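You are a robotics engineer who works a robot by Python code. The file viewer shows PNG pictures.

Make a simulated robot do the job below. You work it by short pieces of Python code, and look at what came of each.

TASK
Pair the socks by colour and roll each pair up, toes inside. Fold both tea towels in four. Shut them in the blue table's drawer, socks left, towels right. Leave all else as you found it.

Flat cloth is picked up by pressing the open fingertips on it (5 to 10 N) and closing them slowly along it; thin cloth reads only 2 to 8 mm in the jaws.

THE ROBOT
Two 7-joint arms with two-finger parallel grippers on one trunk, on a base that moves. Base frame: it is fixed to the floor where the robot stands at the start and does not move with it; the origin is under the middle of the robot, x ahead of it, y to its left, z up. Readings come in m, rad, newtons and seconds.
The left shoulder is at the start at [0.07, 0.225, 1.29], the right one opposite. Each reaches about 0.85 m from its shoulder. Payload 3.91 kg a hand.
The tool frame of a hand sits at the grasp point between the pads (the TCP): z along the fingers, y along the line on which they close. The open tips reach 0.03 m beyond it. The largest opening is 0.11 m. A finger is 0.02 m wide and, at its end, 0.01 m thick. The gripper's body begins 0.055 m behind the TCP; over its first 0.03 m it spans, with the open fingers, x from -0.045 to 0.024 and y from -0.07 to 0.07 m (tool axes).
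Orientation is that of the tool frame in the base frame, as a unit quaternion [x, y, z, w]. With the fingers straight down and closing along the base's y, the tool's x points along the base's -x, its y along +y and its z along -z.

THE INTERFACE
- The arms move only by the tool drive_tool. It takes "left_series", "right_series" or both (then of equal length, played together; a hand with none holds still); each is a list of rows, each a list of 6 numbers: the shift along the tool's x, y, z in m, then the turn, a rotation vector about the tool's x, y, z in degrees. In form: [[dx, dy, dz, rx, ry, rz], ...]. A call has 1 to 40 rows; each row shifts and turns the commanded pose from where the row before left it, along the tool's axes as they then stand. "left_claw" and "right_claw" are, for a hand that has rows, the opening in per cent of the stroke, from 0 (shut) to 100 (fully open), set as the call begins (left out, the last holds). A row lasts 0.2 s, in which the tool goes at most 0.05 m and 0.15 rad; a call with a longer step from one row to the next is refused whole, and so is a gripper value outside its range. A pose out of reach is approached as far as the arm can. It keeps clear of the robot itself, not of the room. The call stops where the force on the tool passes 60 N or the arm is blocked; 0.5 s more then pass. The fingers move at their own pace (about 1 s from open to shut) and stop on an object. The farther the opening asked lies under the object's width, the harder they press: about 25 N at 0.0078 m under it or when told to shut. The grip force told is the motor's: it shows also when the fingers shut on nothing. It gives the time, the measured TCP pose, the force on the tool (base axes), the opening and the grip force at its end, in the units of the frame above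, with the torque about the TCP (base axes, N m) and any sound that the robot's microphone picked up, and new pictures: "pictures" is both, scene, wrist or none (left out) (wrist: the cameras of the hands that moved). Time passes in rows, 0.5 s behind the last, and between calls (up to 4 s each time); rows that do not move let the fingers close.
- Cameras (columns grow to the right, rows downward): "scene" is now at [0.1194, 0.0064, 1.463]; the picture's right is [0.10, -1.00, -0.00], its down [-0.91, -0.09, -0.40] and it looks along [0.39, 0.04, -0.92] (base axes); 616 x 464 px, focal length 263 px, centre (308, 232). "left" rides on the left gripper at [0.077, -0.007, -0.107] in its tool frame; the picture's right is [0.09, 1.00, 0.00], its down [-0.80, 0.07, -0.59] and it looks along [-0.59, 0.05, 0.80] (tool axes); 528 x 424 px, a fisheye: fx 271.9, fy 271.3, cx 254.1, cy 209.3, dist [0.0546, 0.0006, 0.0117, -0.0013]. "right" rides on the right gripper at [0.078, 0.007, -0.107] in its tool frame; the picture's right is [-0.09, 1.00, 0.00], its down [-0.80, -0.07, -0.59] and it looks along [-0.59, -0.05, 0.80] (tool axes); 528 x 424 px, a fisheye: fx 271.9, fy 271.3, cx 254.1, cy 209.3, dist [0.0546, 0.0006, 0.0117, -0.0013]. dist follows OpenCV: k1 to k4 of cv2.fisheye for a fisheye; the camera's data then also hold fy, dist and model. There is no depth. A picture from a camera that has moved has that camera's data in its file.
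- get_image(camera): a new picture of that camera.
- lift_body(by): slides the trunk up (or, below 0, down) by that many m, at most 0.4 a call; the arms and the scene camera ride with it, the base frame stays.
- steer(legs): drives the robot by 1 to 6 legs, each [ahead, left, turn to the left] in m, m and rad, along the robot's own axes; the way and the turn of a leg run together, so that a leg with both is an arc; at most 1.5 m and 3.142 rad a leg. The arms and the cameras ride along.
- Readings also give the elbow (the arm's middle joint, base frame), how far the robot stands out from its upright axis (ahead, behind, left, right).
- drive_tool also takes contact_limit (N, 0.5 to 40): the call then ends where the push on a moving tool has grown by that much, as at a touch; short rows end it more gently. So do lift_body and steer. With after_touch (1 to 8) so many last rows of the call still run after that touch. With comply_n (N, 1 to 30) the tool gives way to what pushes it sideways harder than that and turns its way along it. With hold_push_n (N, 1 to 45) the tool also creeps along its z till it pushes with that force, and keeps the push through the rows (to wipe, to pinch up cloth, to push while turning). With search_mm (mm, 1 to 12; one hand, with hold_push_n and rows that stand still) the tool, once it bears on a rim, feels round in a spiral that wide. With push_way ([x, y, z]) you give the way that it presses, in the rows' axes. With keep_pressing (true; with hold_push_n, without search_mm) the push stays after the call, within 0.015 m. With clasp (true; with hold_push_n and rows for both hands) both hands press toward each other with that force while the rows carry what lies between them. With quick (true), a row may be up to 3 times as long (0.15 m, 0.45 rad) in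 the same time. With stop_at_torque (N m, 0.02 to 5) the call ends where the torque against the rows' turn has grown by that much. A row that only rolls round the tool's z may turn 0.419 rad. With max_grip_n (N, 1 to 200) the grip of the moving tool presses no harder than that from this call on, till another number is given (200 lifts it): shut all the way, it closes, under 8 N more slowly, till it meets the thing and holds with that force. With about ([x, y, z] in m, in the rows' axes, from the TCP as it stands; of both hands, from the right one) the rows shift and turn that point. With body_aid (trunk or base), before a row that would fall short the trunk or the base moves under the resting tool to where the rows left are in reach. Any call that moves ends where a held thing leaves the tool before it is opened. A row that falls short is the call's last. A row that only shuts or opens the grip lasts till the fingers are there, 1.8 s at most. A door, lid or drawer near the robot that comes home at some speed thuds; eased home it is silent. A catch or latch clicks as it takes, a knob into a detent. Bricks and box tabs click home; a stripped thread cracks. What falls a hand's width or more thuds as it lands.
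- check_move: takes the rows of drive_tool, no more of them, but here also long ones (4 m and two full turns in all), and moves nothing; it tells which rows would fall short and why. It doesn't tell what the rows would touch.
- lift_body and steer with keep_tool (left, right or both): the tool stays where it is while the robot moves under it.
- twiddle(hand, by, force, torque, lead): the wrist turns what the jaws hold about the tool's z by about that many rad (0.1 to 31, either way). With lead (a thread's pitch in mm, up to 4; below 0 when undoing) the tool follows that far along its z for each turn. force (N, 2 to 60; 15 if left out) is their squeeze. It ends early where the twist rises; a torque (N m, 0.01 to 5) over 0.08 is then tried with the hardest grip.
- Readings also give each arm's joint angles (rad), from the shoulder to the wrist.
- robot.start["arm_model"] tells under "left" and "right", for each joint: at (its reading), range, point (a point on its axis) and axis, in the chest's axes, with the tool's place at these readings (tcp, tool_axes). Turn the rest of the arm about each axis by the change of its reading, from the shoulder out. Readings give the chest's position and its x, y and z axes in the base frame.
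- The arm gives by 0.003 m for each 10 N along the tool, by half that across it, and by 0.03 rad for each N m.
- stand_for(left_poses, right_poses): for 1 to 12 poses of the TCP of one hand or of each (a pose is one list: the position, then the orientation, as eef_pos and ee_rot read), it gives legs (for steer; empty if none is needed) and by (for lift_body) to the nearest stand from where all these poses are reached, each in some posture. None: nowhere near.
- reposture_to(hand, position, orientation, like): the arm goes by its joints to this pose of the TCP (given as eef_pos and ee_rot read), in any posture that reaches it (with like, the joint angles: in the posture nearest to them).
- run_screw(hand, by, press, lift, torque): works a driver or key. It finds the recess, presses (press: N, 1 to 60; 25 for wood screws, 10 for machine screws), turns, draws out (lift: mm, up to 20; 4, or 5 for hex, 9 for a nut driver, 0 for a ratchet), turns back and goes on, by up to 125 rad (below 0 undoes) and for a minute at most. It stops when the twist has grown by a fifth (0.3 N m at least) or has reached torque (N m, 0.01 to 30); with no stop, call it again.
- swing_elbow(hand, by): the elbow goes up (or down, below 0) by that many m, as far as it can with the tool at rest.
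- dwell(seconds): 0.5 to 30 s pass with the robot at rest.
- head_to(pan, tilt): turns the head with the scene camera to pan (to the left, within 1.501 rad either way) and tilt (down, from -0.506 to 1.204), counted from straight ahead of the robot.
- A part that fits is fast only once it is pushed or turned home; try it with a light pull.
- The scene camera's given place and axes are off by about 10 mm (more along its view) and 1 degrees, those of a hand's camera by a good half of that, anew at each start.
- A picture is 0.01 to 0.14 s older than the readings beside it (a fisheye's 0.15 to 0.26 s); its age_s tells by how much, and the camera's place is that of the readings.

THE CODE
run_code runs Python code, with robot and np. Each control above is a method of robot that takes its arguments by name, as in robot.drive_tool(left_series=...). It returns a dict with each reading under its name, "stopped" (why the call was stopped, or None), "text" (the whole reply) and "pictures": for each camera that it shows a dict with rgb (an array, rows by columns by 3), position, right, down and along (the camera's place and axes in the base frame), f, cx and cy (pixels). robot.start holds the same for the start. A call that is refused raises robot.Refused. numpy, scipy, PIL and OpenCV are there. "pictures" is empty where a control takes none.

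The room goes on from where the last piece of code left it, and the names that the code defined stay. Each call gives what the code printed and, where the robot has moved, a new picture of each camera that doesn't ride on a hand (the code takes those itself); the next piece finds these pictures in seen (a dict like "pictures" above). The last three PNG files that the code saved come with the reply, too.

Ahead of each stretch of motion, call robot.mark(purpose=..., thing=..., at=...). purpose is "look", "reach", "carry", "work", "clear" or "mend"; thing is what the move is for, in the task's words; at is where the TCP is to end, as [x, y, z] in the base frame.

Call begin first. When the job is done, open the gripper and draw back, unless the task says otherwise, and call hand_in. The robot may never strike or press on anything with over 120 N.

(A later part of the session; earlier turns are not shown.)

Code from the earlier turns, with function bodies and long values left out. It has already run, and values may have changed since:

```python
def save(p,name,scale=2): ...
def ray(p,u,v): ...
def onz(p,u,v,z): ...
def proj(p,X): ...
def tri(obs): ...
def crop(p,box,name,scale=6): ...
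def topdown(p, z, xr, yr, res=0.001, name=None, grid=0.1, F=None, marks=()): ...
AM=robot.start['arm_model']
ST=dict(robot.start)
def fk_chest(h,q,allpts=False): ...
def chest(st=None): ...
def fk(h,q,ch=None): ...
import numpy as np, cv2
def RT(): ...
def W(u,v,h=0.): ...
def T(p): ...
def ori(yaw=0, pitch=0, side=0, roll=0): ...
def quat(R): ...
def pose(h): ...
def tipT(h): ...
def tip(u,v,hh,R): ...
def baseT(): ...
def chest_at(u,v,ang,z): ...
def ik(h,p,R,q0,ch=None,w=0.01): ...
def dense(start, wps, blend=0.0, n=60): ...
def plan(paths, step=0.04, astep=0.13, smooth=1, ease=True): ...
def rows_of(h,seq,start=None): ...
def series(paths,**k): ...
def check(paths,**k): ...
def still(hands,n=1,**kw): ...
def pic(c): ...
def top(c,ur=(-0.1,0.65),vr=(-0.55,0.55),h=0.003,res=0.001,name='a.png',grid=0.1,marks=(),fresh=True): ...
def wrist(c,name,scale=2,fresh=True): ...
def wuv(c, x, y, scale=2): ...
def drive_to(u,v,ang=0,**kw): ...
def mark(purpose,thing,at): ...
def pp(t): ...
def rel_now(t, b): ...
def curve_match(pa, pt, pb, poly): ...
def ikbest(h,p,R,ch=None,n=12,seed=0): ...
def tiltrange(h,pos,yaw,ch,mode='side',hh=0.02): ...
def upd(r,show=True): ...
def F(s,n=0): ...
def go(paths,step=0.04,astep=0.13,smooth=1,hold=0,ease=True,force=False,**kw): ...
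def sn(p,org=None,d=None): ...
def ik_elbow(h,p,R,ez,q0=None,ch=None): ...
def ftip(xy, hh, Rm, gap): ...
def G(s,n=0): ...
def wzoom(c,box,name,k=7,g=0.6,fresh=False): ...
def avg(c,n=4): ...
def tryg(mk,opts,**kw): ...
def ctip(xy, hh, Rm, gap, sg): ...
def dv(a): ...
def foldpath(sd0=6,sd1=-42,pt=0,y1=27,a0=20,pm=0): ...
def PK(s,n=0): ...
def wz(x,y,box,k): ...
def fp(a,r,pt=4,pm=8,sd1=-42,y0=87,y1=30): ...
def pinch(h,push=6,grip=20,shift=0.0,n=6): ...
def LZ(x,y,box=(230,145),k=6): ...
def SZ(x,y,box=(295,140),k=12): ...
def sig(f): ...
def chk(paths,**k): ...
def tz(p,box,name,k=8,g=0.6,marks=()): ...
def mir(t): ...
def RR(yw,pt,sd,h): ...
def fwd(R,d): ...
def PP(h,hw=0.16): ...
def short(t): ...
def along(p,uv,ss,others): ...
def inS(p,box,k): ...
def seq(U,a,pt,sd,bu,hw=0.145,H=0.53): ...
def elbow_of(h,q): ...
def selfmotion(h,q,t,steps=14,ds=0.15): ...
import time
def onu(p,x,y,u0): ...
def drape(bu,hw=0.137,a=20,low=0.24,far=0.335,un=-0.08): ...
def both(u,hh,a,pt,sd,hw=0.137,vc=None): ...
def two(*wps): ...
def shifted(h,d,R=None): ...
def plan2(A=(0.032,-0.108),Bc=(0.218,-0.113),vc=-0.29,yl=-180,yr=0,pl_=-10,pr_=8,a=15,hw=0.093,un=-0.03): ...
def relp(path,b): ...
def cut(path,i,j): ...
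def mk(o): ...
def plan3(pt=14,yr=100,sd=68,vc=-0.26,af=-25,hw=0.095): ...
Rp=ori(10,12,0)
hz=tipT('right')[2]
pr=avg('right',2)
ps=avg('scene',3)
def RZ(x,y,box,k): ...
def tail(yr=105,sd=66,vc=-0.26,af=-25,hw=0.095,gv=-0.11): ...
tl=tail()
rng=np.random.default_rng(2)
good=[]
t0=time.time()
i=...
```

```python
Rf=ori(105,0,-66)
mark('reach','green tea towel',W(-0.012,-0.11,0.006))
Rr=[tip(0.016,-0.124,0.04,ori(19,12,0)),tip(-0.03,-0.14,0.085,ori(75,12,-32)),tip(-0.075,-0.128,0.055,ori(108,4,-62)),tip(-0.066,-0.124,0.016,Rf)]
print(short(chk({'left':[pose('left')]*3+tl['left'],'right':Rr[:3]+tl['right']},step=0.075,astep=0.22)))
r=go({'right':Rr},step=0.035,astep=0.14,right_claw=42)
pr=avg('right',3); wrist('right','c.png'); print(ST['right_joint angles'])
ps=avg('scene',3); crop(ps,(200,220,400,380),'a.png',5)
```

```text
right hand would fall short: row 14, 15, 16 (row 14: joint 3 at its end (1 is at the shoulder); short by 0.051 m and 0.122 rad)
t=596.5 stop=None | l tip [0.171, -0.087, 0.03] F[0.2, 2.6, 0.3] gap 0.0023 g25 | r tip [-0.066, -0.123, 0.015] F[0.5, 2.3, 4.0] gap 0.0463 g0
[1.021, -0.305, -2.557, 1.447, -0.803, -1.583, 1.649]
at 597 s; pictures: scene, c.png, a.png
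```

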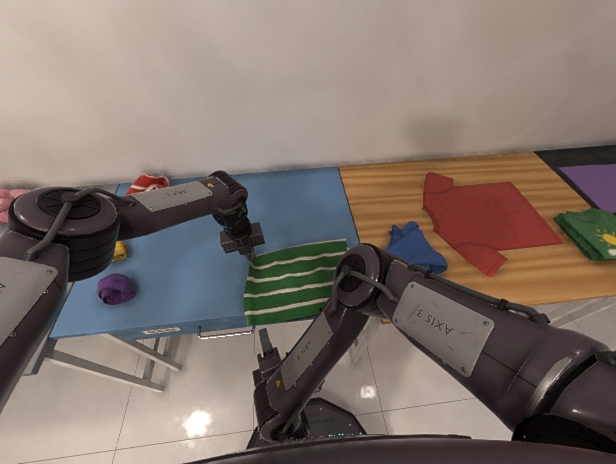

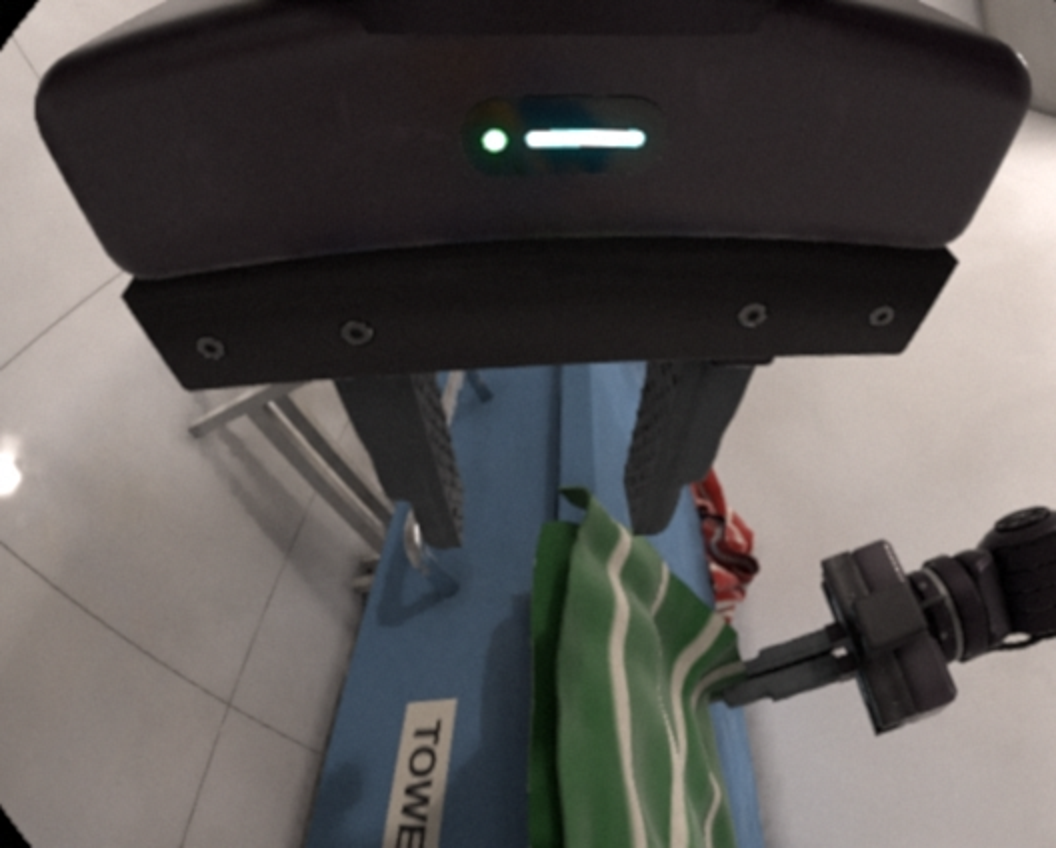

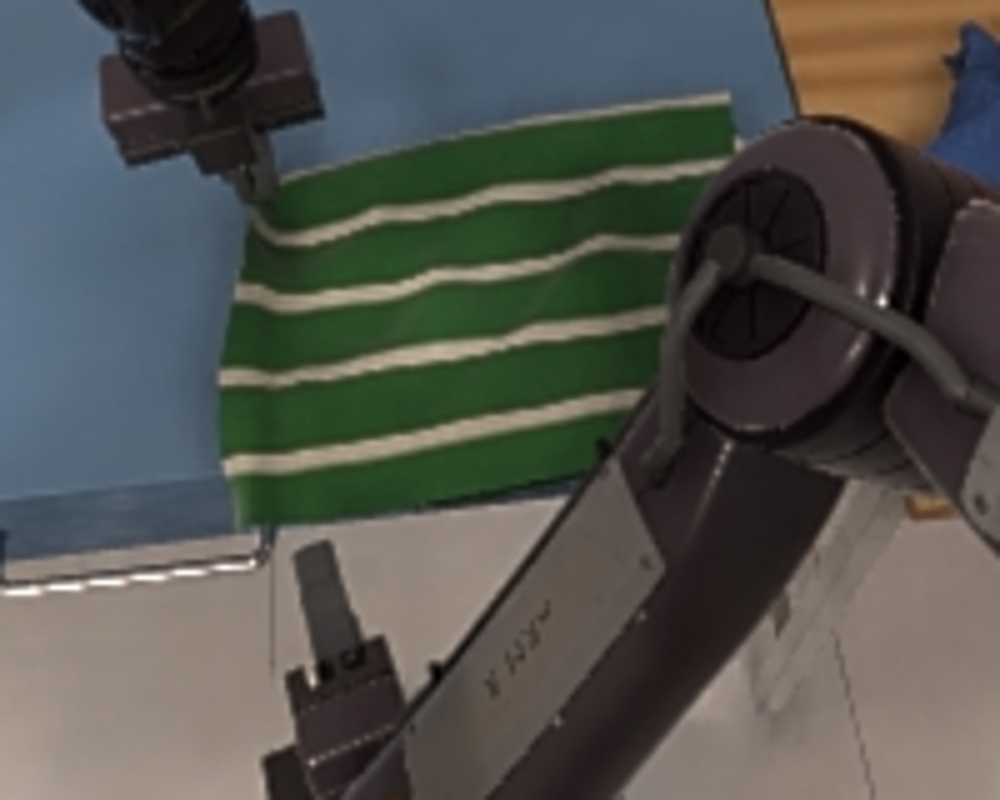

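```python
def elbowpos(h,q):
    # forward kinematics up to joint 4's point
    from scipy.spatial.transform import Rotation as Ro
    m=AM[h]; p=np.array(m['point'][3],float)
    for i in (2,1,0):
        p=Ro.from_rotvec(np.array(m['axis'][i])*(q[i]-m['at'][i])).apply(p-np.array(m['point'][i]))+np.array(m['point'][i])
    A=np.array(ST['chest axes']); return np.array(ST['chest position'])+A.T@p
print(T(ST['right_elbow']),T(elbowpos('right',ST['right_joint angles'])))
res=selfmotion('right',ST['right_joint angles'],pose('right'),22,0.25)
for L in res:
    for q,e in L[::2]: print(np.round(q,2),round(e,4),T(elbowpos('right',q)))
    print()
tl=tail(); print(short(chk(cut(tl,1,2),step=0.02))); print(short(chk(tl,step=0.06,astep=0.2)))
```

```text
[-0.1166 -0.3259  0.377 ] [-0.1159 -0.3249  0.3771]
[ 1.03 -0.3  -2.57  1.46 -0.71 -1.57  1.57] 0.0007 [-0.113  -0.3272  0.3798]
[ 1.04 -0.29 -2.57  1.46 -0.68 -1.58  1.54] 0.0011 [-0.112  -0.3288  0.3804]
[ 1.04 -0.29 -2.57  1.47 -0.68 -1.58  1.54] 0.0011 [-0.1119 -0.3289  0.3804]
[ 1.04 -0.29 -2.57  1.47 -0.68 -1.58  1.53] 0.0011 [-0.1119 -0.3289  0.3804]
[ 1.04 -0.29 -2.57  1.47 -0.68 -1.58  1.53] 0.0011 [-0.1119 -0.3289  0.3804]
[ 1.04 -0.29 -2.57  1.47 -0.68 -1.58  1.53] 0.0011 [-0.1119 -0.3289  0.3804]
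[ 1.04 -0.29 -2.57  1.47 -0.68 -1.58  1.53] 0.0011 [-0.1119 -0.3289  0.3804]
[ 1.04 -0.29 -2.57  1.47 -0.68 -1.58  1.53] 0.0011 [-0.1119 -0.3289  0.3804]
[ 1.04 -0.29 -2.57  1.47 -0.68 -1.58  1.53] 0.0011 [-0.1119 -0.3289  0.3804]
[ 1.04 -0.29 -2.57  1.47 -0.68 -1.58  1.53] 0.0011 [-0.1119 -0.3289  0.3804]
[ 1.04 -0.29 -2.57  1.47 -0.68 -1.58  1.53] 0.0011 [-0.1119 -0.3289  0.3804]

[ 1.   -0.34 -2.56  1.4  -0.98 -1.56  1.82] 0.0 [-0.1217 -0.3161  0.3746]
[ 0.97 -0.38 -2.57  1.34 -1.21 -1.54  2.04] 0.0009 [-0.132  -0.3039  0.3695]
[ 0.96 -0.38 -2.57  1.34 -1.24 -1.54  2.06] 0.0013 [-0.1331 -0.3029  0.3689]
[ 0.96 -0.38 -2.57  1.34 -1.24 -1.54  2.07] 0.0013 [-0.1332 -0.3028  0.3688]
[ 0.96 -0.38 -2.57  1.34 -1.24 -1.54  2.07] 0.0013 [-0.1332 -0.3028  0.3688]
[ 0.96 -0.38 -2.57  1.34 -1.24 -1.54  2.07] 0.0013 [-0.1332 -0.3028  0.3688]
[ 0.96 -0.38 -2.57  1.34 -1.24 -1.54  2.07] 0.0013 [-0.1332 -0.3028  0.3688]
[ 0.96 -0.38 -2.57  1.34 -1.24 -1.54  2.07] 0.0013 [-0.1332 -0.3028  0.3688]
[ 0.96 -0.38 -2.57  1.34 -1.24 -1.54  2.07] 0.0013 [-0.1332 -0.3028  0.3688]
[ 0.96 -0.38 -2.57  1.34 -1.24 -1.54  2.07] 0.0013 [-0.1332 -0.3028  0.3688]
[ 0.96 -0.38 -2.57  1.34 -1.24 -1.54  2.07] 0.0013 [-0.1332 -0.3028  0.3688]

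right hand would fall short: row 1, 2, 3, 4 (row 1: joint 3 at its end (1 is at the shoulder); short by 0.012 m and 0.0 rad)
right hand would fall short: row 1, 6, 7, 8, 9, 10, 11, 12, 13, 14, 15, 16, 17, 18, 19, 20 (row 1: the arm would meet the robot's body; short by 0.03 m and 0.0 rad)
at 597 s; pictures: scene
```

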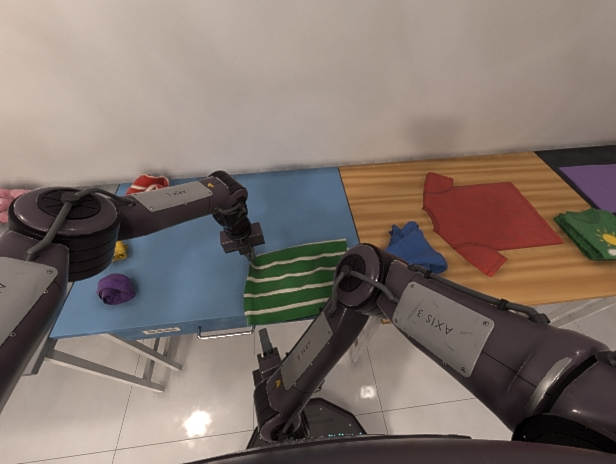

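```python
q0=np.array(ST['right_joint angles']); 
for tg,like in [(tip(-0.07,-0.125,0.02,Rf),[-0.19,0.12,-1.22,1.4,0.93,-0.11,-1.36]),(tip(-0.07,-0.125,0.02,Rf),[-0.1,0.4,-1.4,1.45,1.2,-0.5,-1.0]),(tip(-0.07,-0.13,0.02,ori(115,0,-62)),[0.1,0.4,-1.5,1.45,1.0,-0.5,-1.0])]:
    q1=ik('right',*tg,np.array(like))[0]; print(np.round(q1,2),T(elbowpos('right',q1)))
    for s in np.linspace(0,1,9):
        p,R=fk('right',q0+(q1-q0)*s); cam=p+R@np.array([0.078,0,-0.107])
        print('  ',round(s,2),T(p+R[:,2]*0.03),'cam',T(cam))
```

```text
[-0.21  0.14 -1.23  1.44  0.95 -0.1  -1.37] [-0.4031 -0.45    0.2449]
   0.0 [-0.0683 -0.123   0.0171] cam [-0.1687 -0.2309  0.073 ]
   0.12 [-0.1584 -0.0843 -0.0302] cam [-0.2349 -0.1864  0.0624]
   0.25 [-0.239  -0.0247 -0.0406] cam [-0.2776 -0.1359  0.0642]
   0.38 [-0.2843  0.0416 -0.0191] cam [-0.2932 -0.087   0.0716]
   0.5 [-0.2808  0.0938  0.0164] cam [-0.281  -0.0508  0.0793]
   0.62 [-0.2336  0.111   0.0445] cam [-0.2457 -0.0416  0.0825]
   0.75 [-0.1645  0.0794  0.0518] cam [-0.2021 -0.0713  0.0788]
   0.88 [-0.102  -0.0029  0.0389] cam [-0.1714 -0.1403  0.073 ]
   1.0 [-0.07  -0.125  0.02 ] cam [-0.1707 -0.2327  0.0757]
[ 0.03  0.19 -1.56  1.39  1.15 -0.32 -1.18] [-0.3393 -0.4628  0.2411]
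   0.0 [-0.0683 -0.123   0.0171] cam [-0.1687 -0.2309  0.073 ]
   0.12 [-0.1362 -0.0983 -0.0294] cam [-0.2202 -0.1991  0.058 ]
   0.25 [-0.1982 -0.0554 -0.0501] cam [-0.2542 -0.1617  0.0519]
   0.38 [-0.2362 -0.0051 -0.0462] cam [-0.268  -0.1251  0.051 ]
   0.5 [-0.2394  0.0367 -0.027 ] cam [-0.261  -0.0976  0.0526]
   0.62 [-0.2091  0.0536 -0.005 ] cam [-0.2366 -0.0896  0.0551]
   0.75 [-0.1579  0.0332  0.0102] cam [-0.2038 -0.11    0.0579]
   0.88 [-0.1052 -0.0284  0.0166] cam [-0.1771 -0.1607  0.0632]
   1.0 [-0.07   -0.1251  0.02  ] cam [-0.1707 -0.2328  0.0757]
[ 0.14  0.36 -1.62  1.56  0.97 -0.41 -1.14] [-0.3092 -0.5125  0.254 ]
   0.0 [-0.0683 -0.123   0.0171] cam [-0.1687 -0.2309  0.073 ]
   0.12 [-0.1308 -0.1123 -0.0294] cam [-0.2153 -0.2113  0.0596]
   0.25 [-0.1894 -0.0842 -0.0535] cam [-0.246  -0.1856  0.0531]
   0.38 [-0.2285 -0.0468 -0.0558] cam [-0.2589 -0.1592  0.0504]
   0.5 [-0.2379 -0.0125 -0.043 ] cam [-0.2536 -0.1387  0.0501]
   0.62 [-0.2164  0.0049 -0.0241] cam [-0.2318 -0.1323  0.0521]
   0.75 [-0.1717 -0.0063 -0.0066] cam [-0.1995 -0.1479  0.057 ]
   0.88 [-0.1177 -0.0518  0.0071] cam [-0.1671 -0.1891  0.0667]
   1.0 [-0.07   -0.13    0.0199] cam [-0.1466 -0.2518  0.0842]
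at 597 s; pictures: none, as the robot has not moved
```

```python
rng=np.random.default_rng(3); good=[]; t0=time.time()
tl=tail(yr=112,sd=62)
for i in range(300):
    g_=dict(u1=rng.uniform(-0.10,-0.03),v1=rng.uniform(-0.24,-0.12),h1=rng.uniform(0.03,0.10),y1=rng.uniform(105,150),p1=rng.uniform(0,45),s1=rng.uniform(-60,-10))
    Rr=[tip(g_['u1'],g_['v1'],g_['h1'],ori(g_['y1'],g_['p1'],g_['s1'])),tip(-0.07,-0.135,0.035,ori(118,5,-58))]
    pth={'left':[pose('left')]*2+tl['left'],'right':Rr+tl['right']}
    c=chk(cut(pth,0,7),step=0.045,astep=0.145)
    if 'every' in c:
        c2=chk(pth,step=0.07,astep=0.2)
        n=len(series({'right':Rr},step=0.045,astep=0.145)['right_series'])
        if 'every' in c2: good.append((n,g_)); print(n,{k:round(v,2) for k,v in g_.items()})
    elif i<4: print(short(c)[:300])
    if len(good)>=12 or time.time()-t0>120: break
print(i,time.time()-t0)
```

```text
right hand would fall short: row 2, 3, 4, 5, 7, 8, 9, 10, 17, 18, 19, 20, 21, 22, 23, 24 (row 2: joint 3 at its end (1 is at the shoulder); short by 0.022 m and 0.14 rad)
right hand would fall short: row 2, 3, 4, 5, 6, 7, 8, 9, 17, 18, 19, 20, 21, 22, 23, 24 (row 2: joint 3 at its end (1 is at the shoulder); short by 0.016 m and 0.087 rad)
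right hand would fall short: row 1, 2, 3, 4, 5, 6, 7, 8, 11, 12, 13, 14, 15, 24, 25, 26, 27, 28, 29 (row 1: joint 3 at its end (1 is at the shoulder); short by 0.003 m and 0.035 rad)
right hand would fall short: row 1, 2, 3, 4, 5, 6, 7, 8, 9, 10, 11, 12, 13, 22, 23, 24, 25, 26, 27 (row 1: joint 3 at its end (1 is at the shoulder); short by 0.01 m and 0.07 rad)
9 {'u1': -0.05, 'v1': -0.17, 'h1': 0.09, 'y1': 126.61, 'p1': 1.22, 's1': -33.15}
11 {'u1': -0.07, 'v1': -0.21, 'h1': 0.09, 'y1': 111.65, 'p1': 9.36, 's1': -24.3}
12 {'u1': -0.09, 'v1': -0.14, 'h1': 0.05, 'y1': 123.92, 'p1': 11.9, 's1': -22.94}
13 {'u1': -0.07, 'v1': -0.14, 'h1': 0.08, 'y1': 130.53, 'p1': 3.88, 's1': -19.43}
12 {'u1': -0.06, 'v1': -0.2, 'h1': 0.08, 'y1': 106.76, 'p1': 8.44, 's1': -20.54}
13 {'u1': -0.05, 'v1': -0.13, 'h1': 0.1, 'y1': 108.07, 'p1': 18.09, 's1': -16.38}
12 {'u1': -0.07, 'v1': -0.16, 'h1': 0.05, 'y1': 114.75, 'p1': 4.79, 's1': -19.77}
14 {'u1': -0.04, 'v1': -0.14, 'h1': 0.08, 'y1': 132.21, 'p1': 2.61, 's1': -15.96}
12 {'u1': -0.07, 'v1': -0.12, 'h1': 0.1, 'y1': 119.38, 'p1': 5.24, 's1': -18.21}
10 {'u1': -0.05, 'v1': -0.17, 'h1': 0.05, 'y1': 117.03, 'p1': 6.33, 's1': -26.87}
14 {'u1': -0.09, 'v1': -0.13, 'h1': 0.06, 'y1': 122.17, 'p1': 11.49, 's1': -13.55}
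11 {'u1': -0.09, 'v1': -0.15, 'h1': 0.07, 'y1': 113.07, 'p1': 15.18, 's1': -23.3}
165 59.85894441604614
at 597 s; pictures: scene
```

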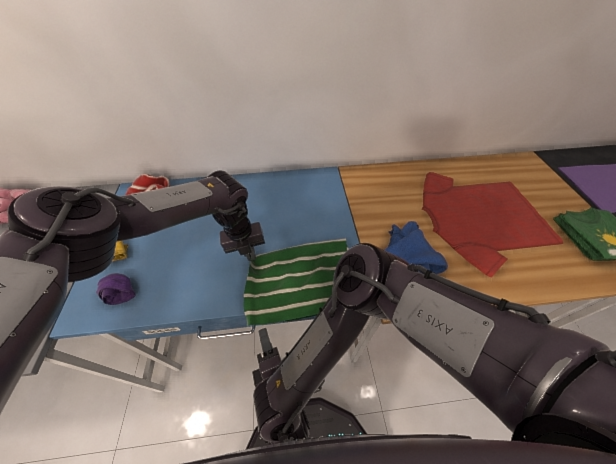

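```python
Rf=ori(112,0,-62)
Rr=[tip(-0.07,-0.16,0.055,ori(115,5,-20)),tip(-0.07,-0.135,0.035,ori(118,5,-58)),tip(-0.06,-0.128,0.018,Rf)]
c=chk({'left':[pose('left')]*3+tl['left'][1:5],'right':Rr+tl['right'][1:5]},step=0.045,astep=0.145); print(short(c))
if 'every' in c:
    r=go({'right':Rr},step=0.045,astep=0.145)
    print(ST['right_joint angles'],T(ST['right_elbow']))
    tl=tail(yr=112,sd=62); print(short(chk(cut(tl,1,9),step=0.05,astep=0.15)))
    pr=avg('right',3); tz(pr,(180,170,400,400),'c.png',4,0.55)
    ps=avg('scene',3); crop(ps,(200,220,400,380),'a.png',5)
```

```text
every row is in reach
t=600.0 stop=None | l tip [0.171, -0.088, 0.031] F[1.2, 1.5, 1.2] gap 0.0023 g25 | r tip [-0.06, -0.129, 0.018] F[1.1, 2.3, 3.4] gap 0.0463 g0
[0.792, 0.042, -2.543, 1.443, 1.309, -1.094, -0.531] [-0.1464 -0.428   0.316 ]
every row is in reach
at 600 s; pictures: scene, c.png, a.png
```

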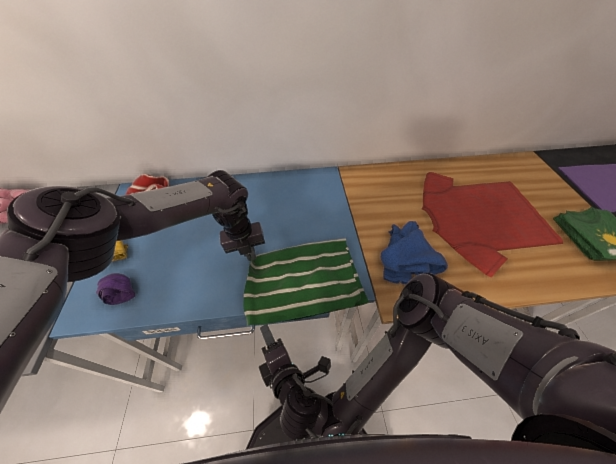

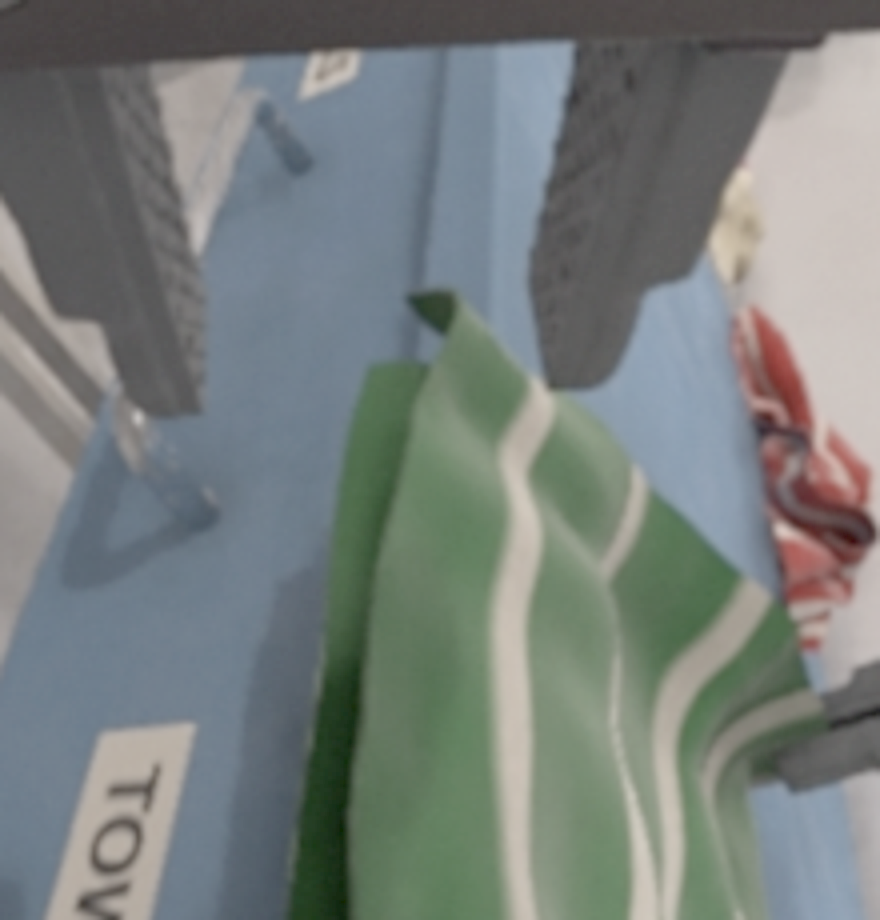

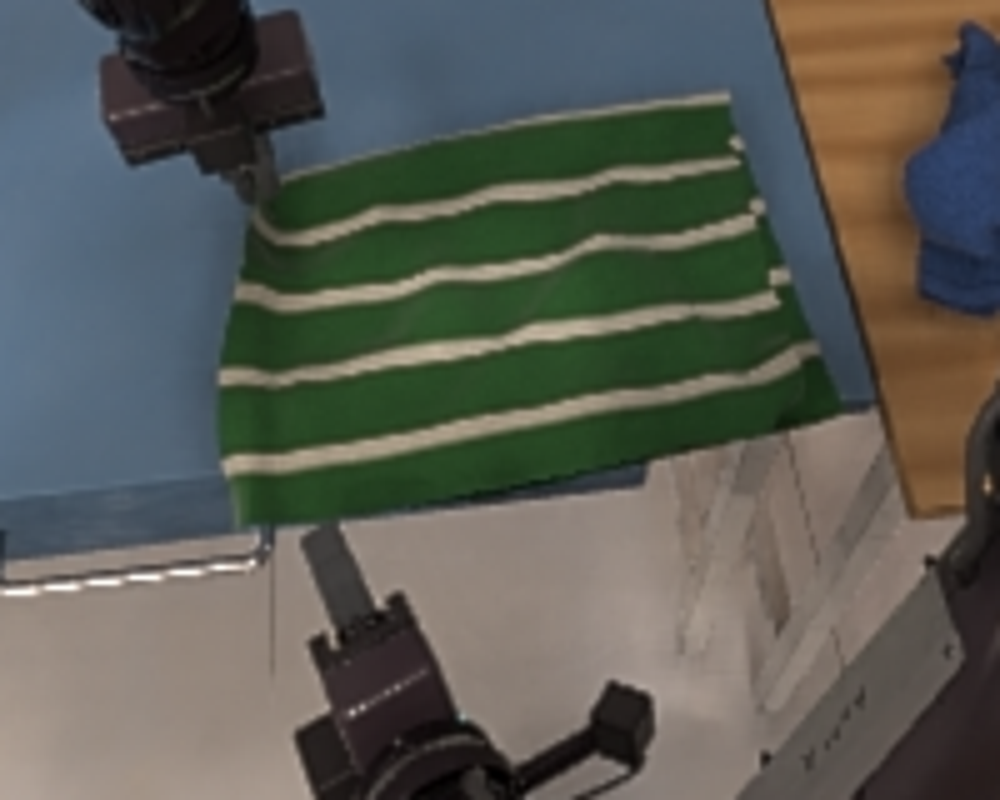

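```python
r=go({'right':[tip(-0.04,-0.114,0.010,Rf),tip(-0.013,-0.103,0.007,Rf)]},step=0.015)
pr=pic('right'); tz(pr,(180,170,400,400),'b.png',4,0.55)
r=robot.drive_tool(right_series=[[0]*6]*7,right_claw=0,max_grip_n=25); upd(r)
pr=pic('right'); tz(pr,(180,170,400,400),'c.png',4,0.55)
```

```text
t=601.6 stop=None | l tip [0.171, -0.088, 0.03] F[2.1, 1.5, 0.1] gap 0.0023 g25 | r tip [-0.013, -0.103, 0.007] F[-1.3, 1.1, 1.1] gap 0.0463 g0
t=603.8 stop=None | l tip [0.171, -0.088, 0.03] F[1.9, 1.7, 0.1] gap 0.0023 g25 | r tip [-0.013, -0.103, 0.008] F[0.3, 2.1, 2.7] gap 0.0109 g25
    {'left_mean force': [1.24, 2.05, 0.12], 'right_mean force': [-0.68, 1.51, 2.27]}
at 604 s; pictures: scene, b.png, c.png
```

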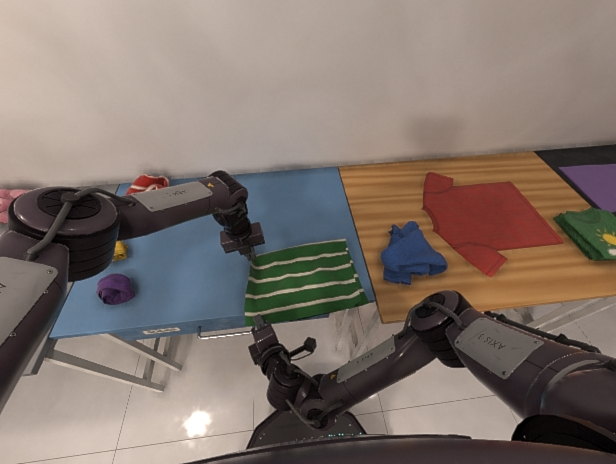

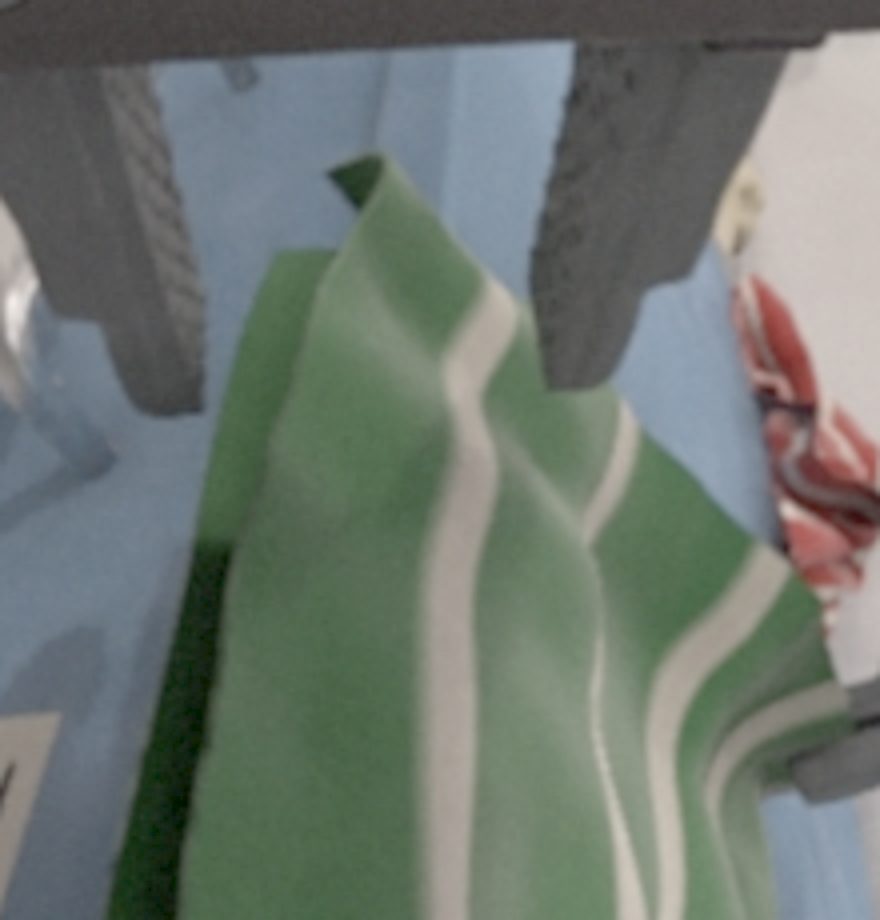

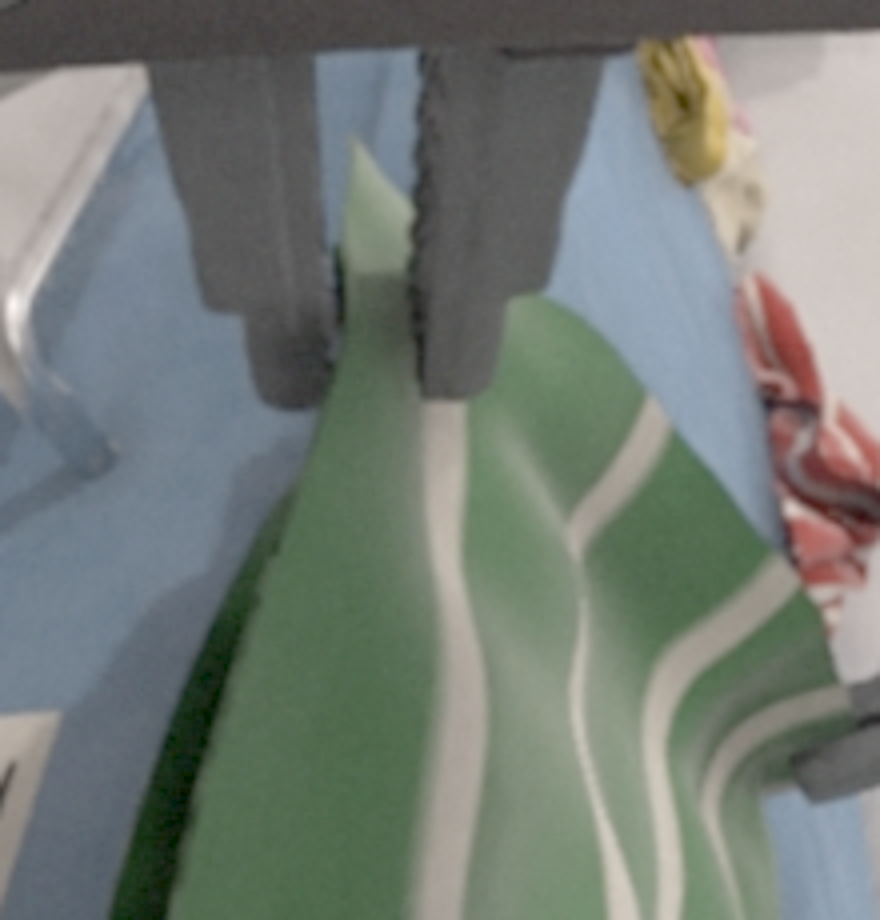

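```python
r=robot.dwell(seconds=0.5); upd(r)
pr=avg('right',2); tz(pr,(180,170,400,400),'c.png',4,0.55)
```

```text
t=604.3 stop=None | l tip [0.171, -0.088, 0.03] F[1.8, 1.6, 0.0] gap 0.0023 g25 | r tip [-0.013, -0.103, 0.008] F[0.3, 2.0, 2.6] gap 0.0109 g25
    {'left_mean force': [1.18, 2.07, 0.14], 'right_mean force': [-0.48, 2.05, 2.65]}
at 604 s; pictures: scene, c.png
```

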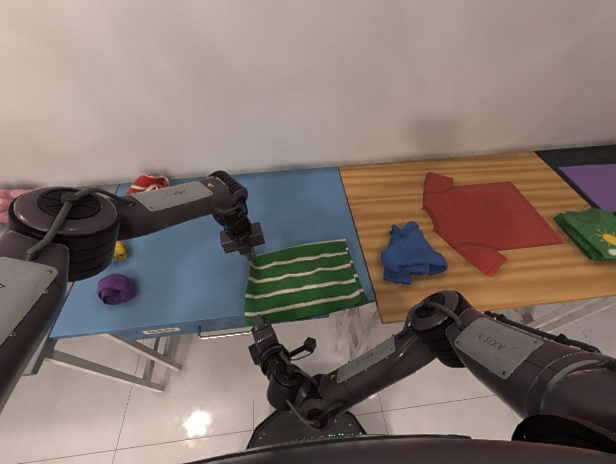

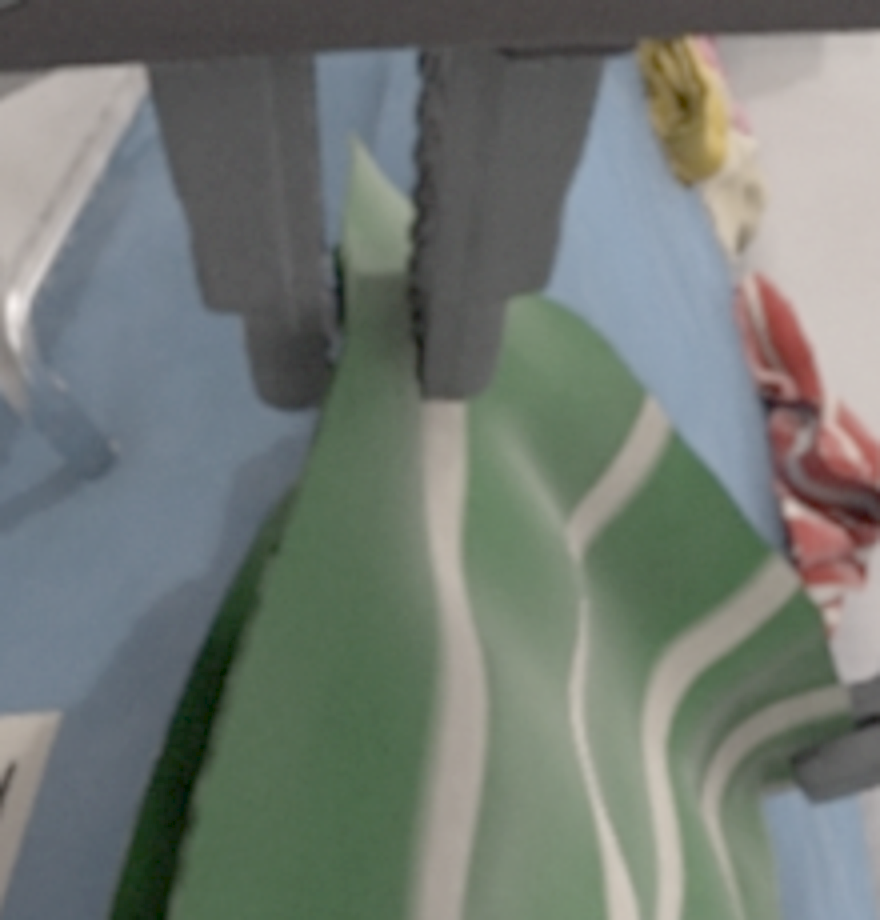

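```python
r=go({'right':[tip(-0.018,-0.105,0.014,Rf)]},step=0.004,hold=3,right_claw=0)
pr=avg('right',2); tz(pr,(180,170,400,400),'c.png',4,0.55)
```

```text
t=605.7 stop=None | l tip [0.171, -0.088, 0.03] F[1.8, 1.3, -0.3] gap 0.0023 g24 | r tip [-0.018, -0.105, 0.014] F[0.5, 3.1, 2.2] gap 0.0109 g25
    {'left_mean force': [1.19, 1.83, -0.26], 'right_mean force': [-0.54, 2.92, 2.4]}
at 606 s; pictures: scene, c.png
```

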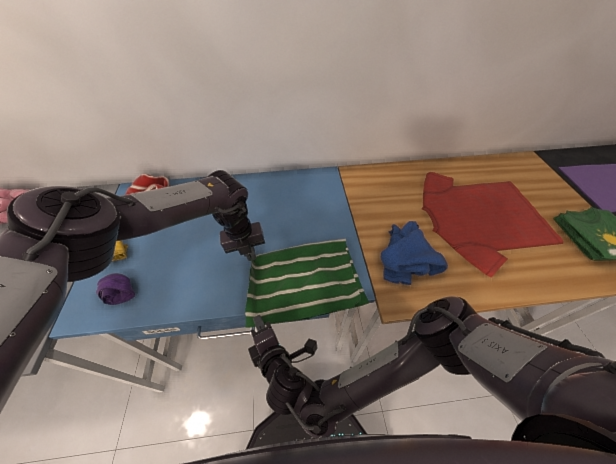

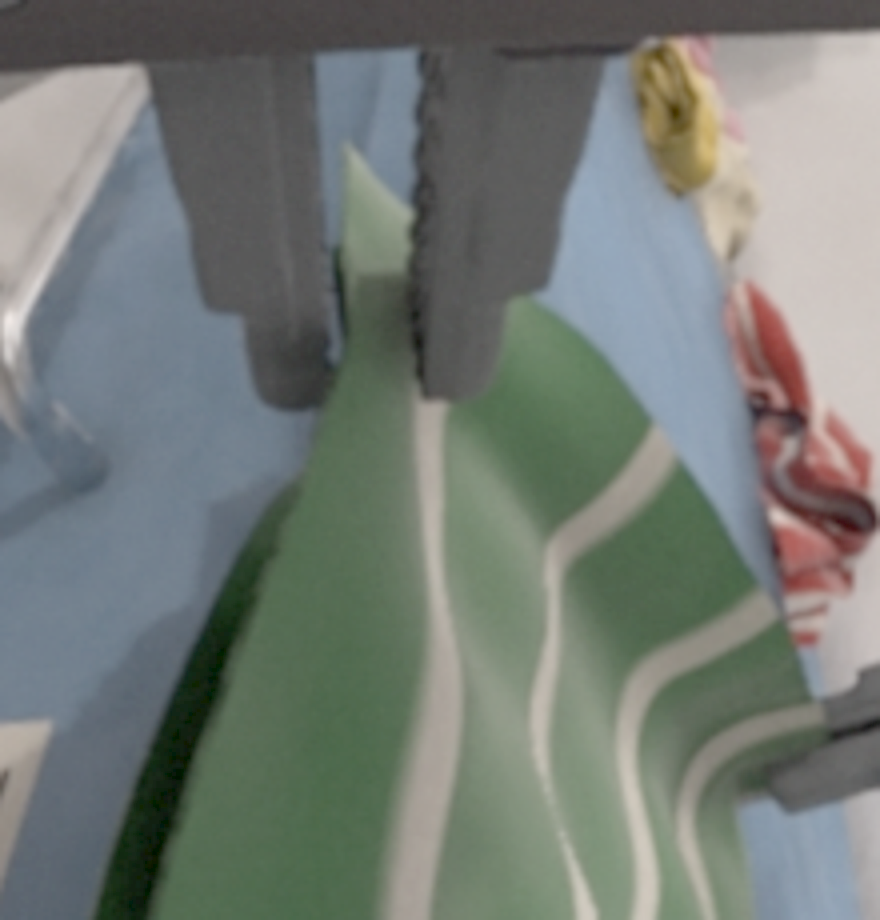

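```python
mark('work','green tea towel',W(0.10,-0.355,0.35))
pth={'left':[tip(0.178,-0.092,0.085,ori(-171,0,10))],'right':[tip(-0.015,-0.115,0.075,ori(112,0,-62))]}
print(short(chk(pth,step=0.015)))
r=go(pth,step=0.015)
pr=avg('right',2); tz(pr,(140,170,400,424),'c.png',4,0.55)
pl=avg('left',2); tz(pl,(140,170,400,424),'b.png',4,0.55)
ps=avg('scene',3); crop(ps,(200,200,400,360),'a.png',5)
```

```text
every row is in reach
t=607.4 stop=None | l tip [0.177, -0.092, 0.085] F[-1.3, 1.3, 1.5] gap 0.0023 g25 | r tip [-0.015, -0.116, 0.075] F[1.7, 2.9, 1.9] gap 0.0109 g25
at 607 s; pictures: scene, c.png, b.png, a.png
```

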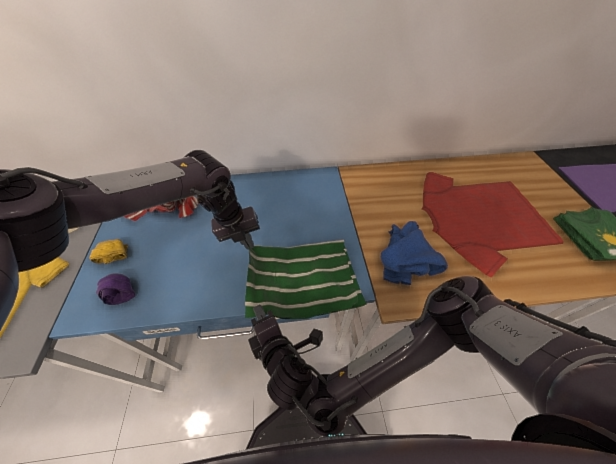

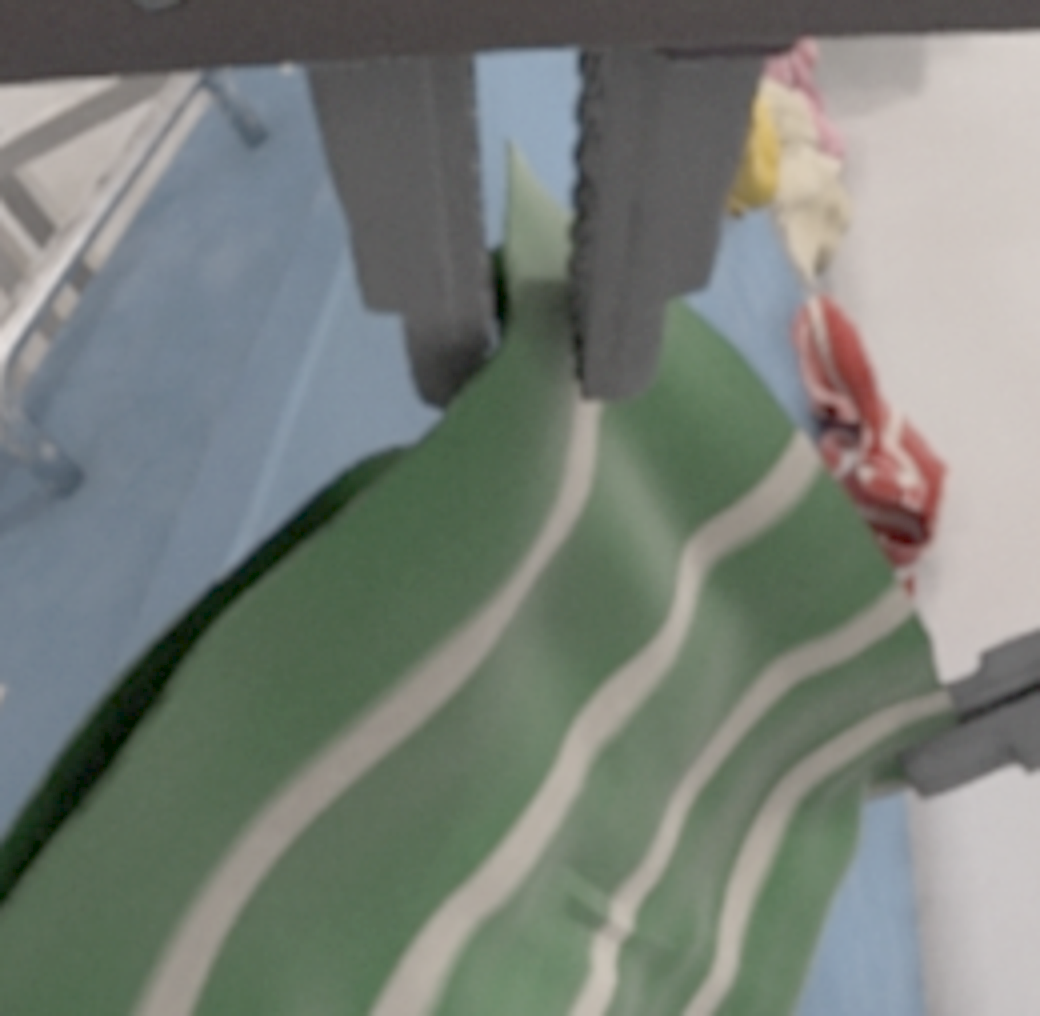

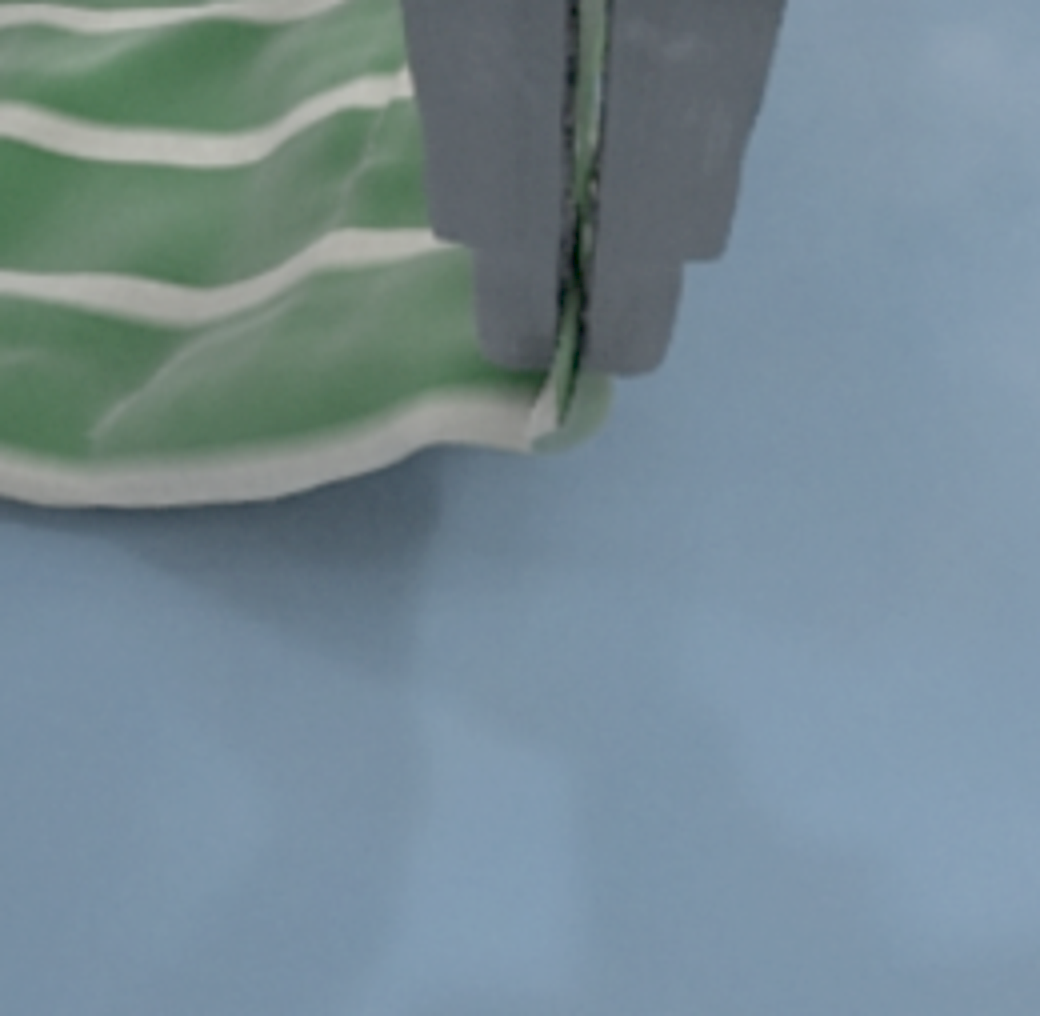

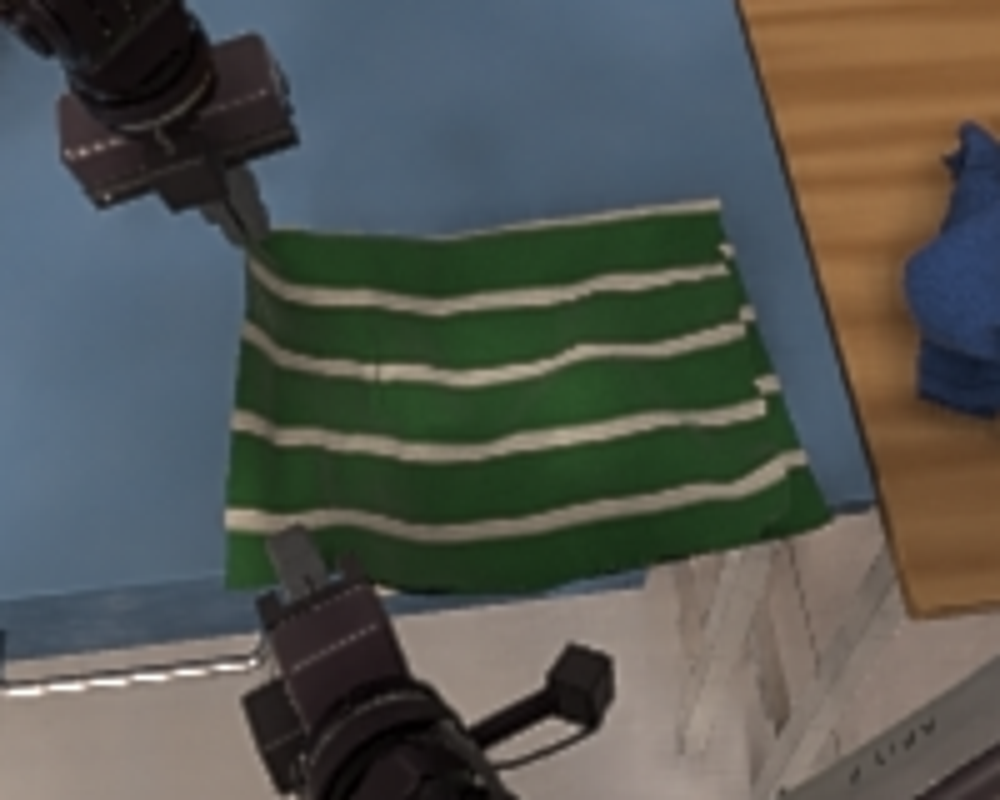

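```python
tl=tail(yr=112,sd=62,hw=0.097)
pth=cut(tl,2,5)
print(short(chk(cut(tl,2,9),step=0.05,astep=0.15)))
r=go(pth,step=0.025,astep=0.1)
print(ST['left_joint angles'],ST['right_joint angles'])
robot.dwell(seconds=1)
ps=avg('scene',2); crop(ps,(220,130,440,340),'a.png',4); wrist('left','b.png'); wrist('right','c.png')
```

```text
every row is in reach
t=611.6 stop=None | l tip [0.1, -0.164, 0.351] F[1.8, -1.2, 1.3] gap 0.0021 g25 | r tip [0.1, -0.357, 0.351] F[0.1, 3.6, 0.7] gap 0.0104 g25
[1.595, 0.761, -1.52, 2.227, -1.119, -0.705, 1.093] [1.613, 1.306, -1.597, 1.998, -0.749, 0.34, -0.274]
at 613 s; pictures: scene, a.png, b.png, c.png
```

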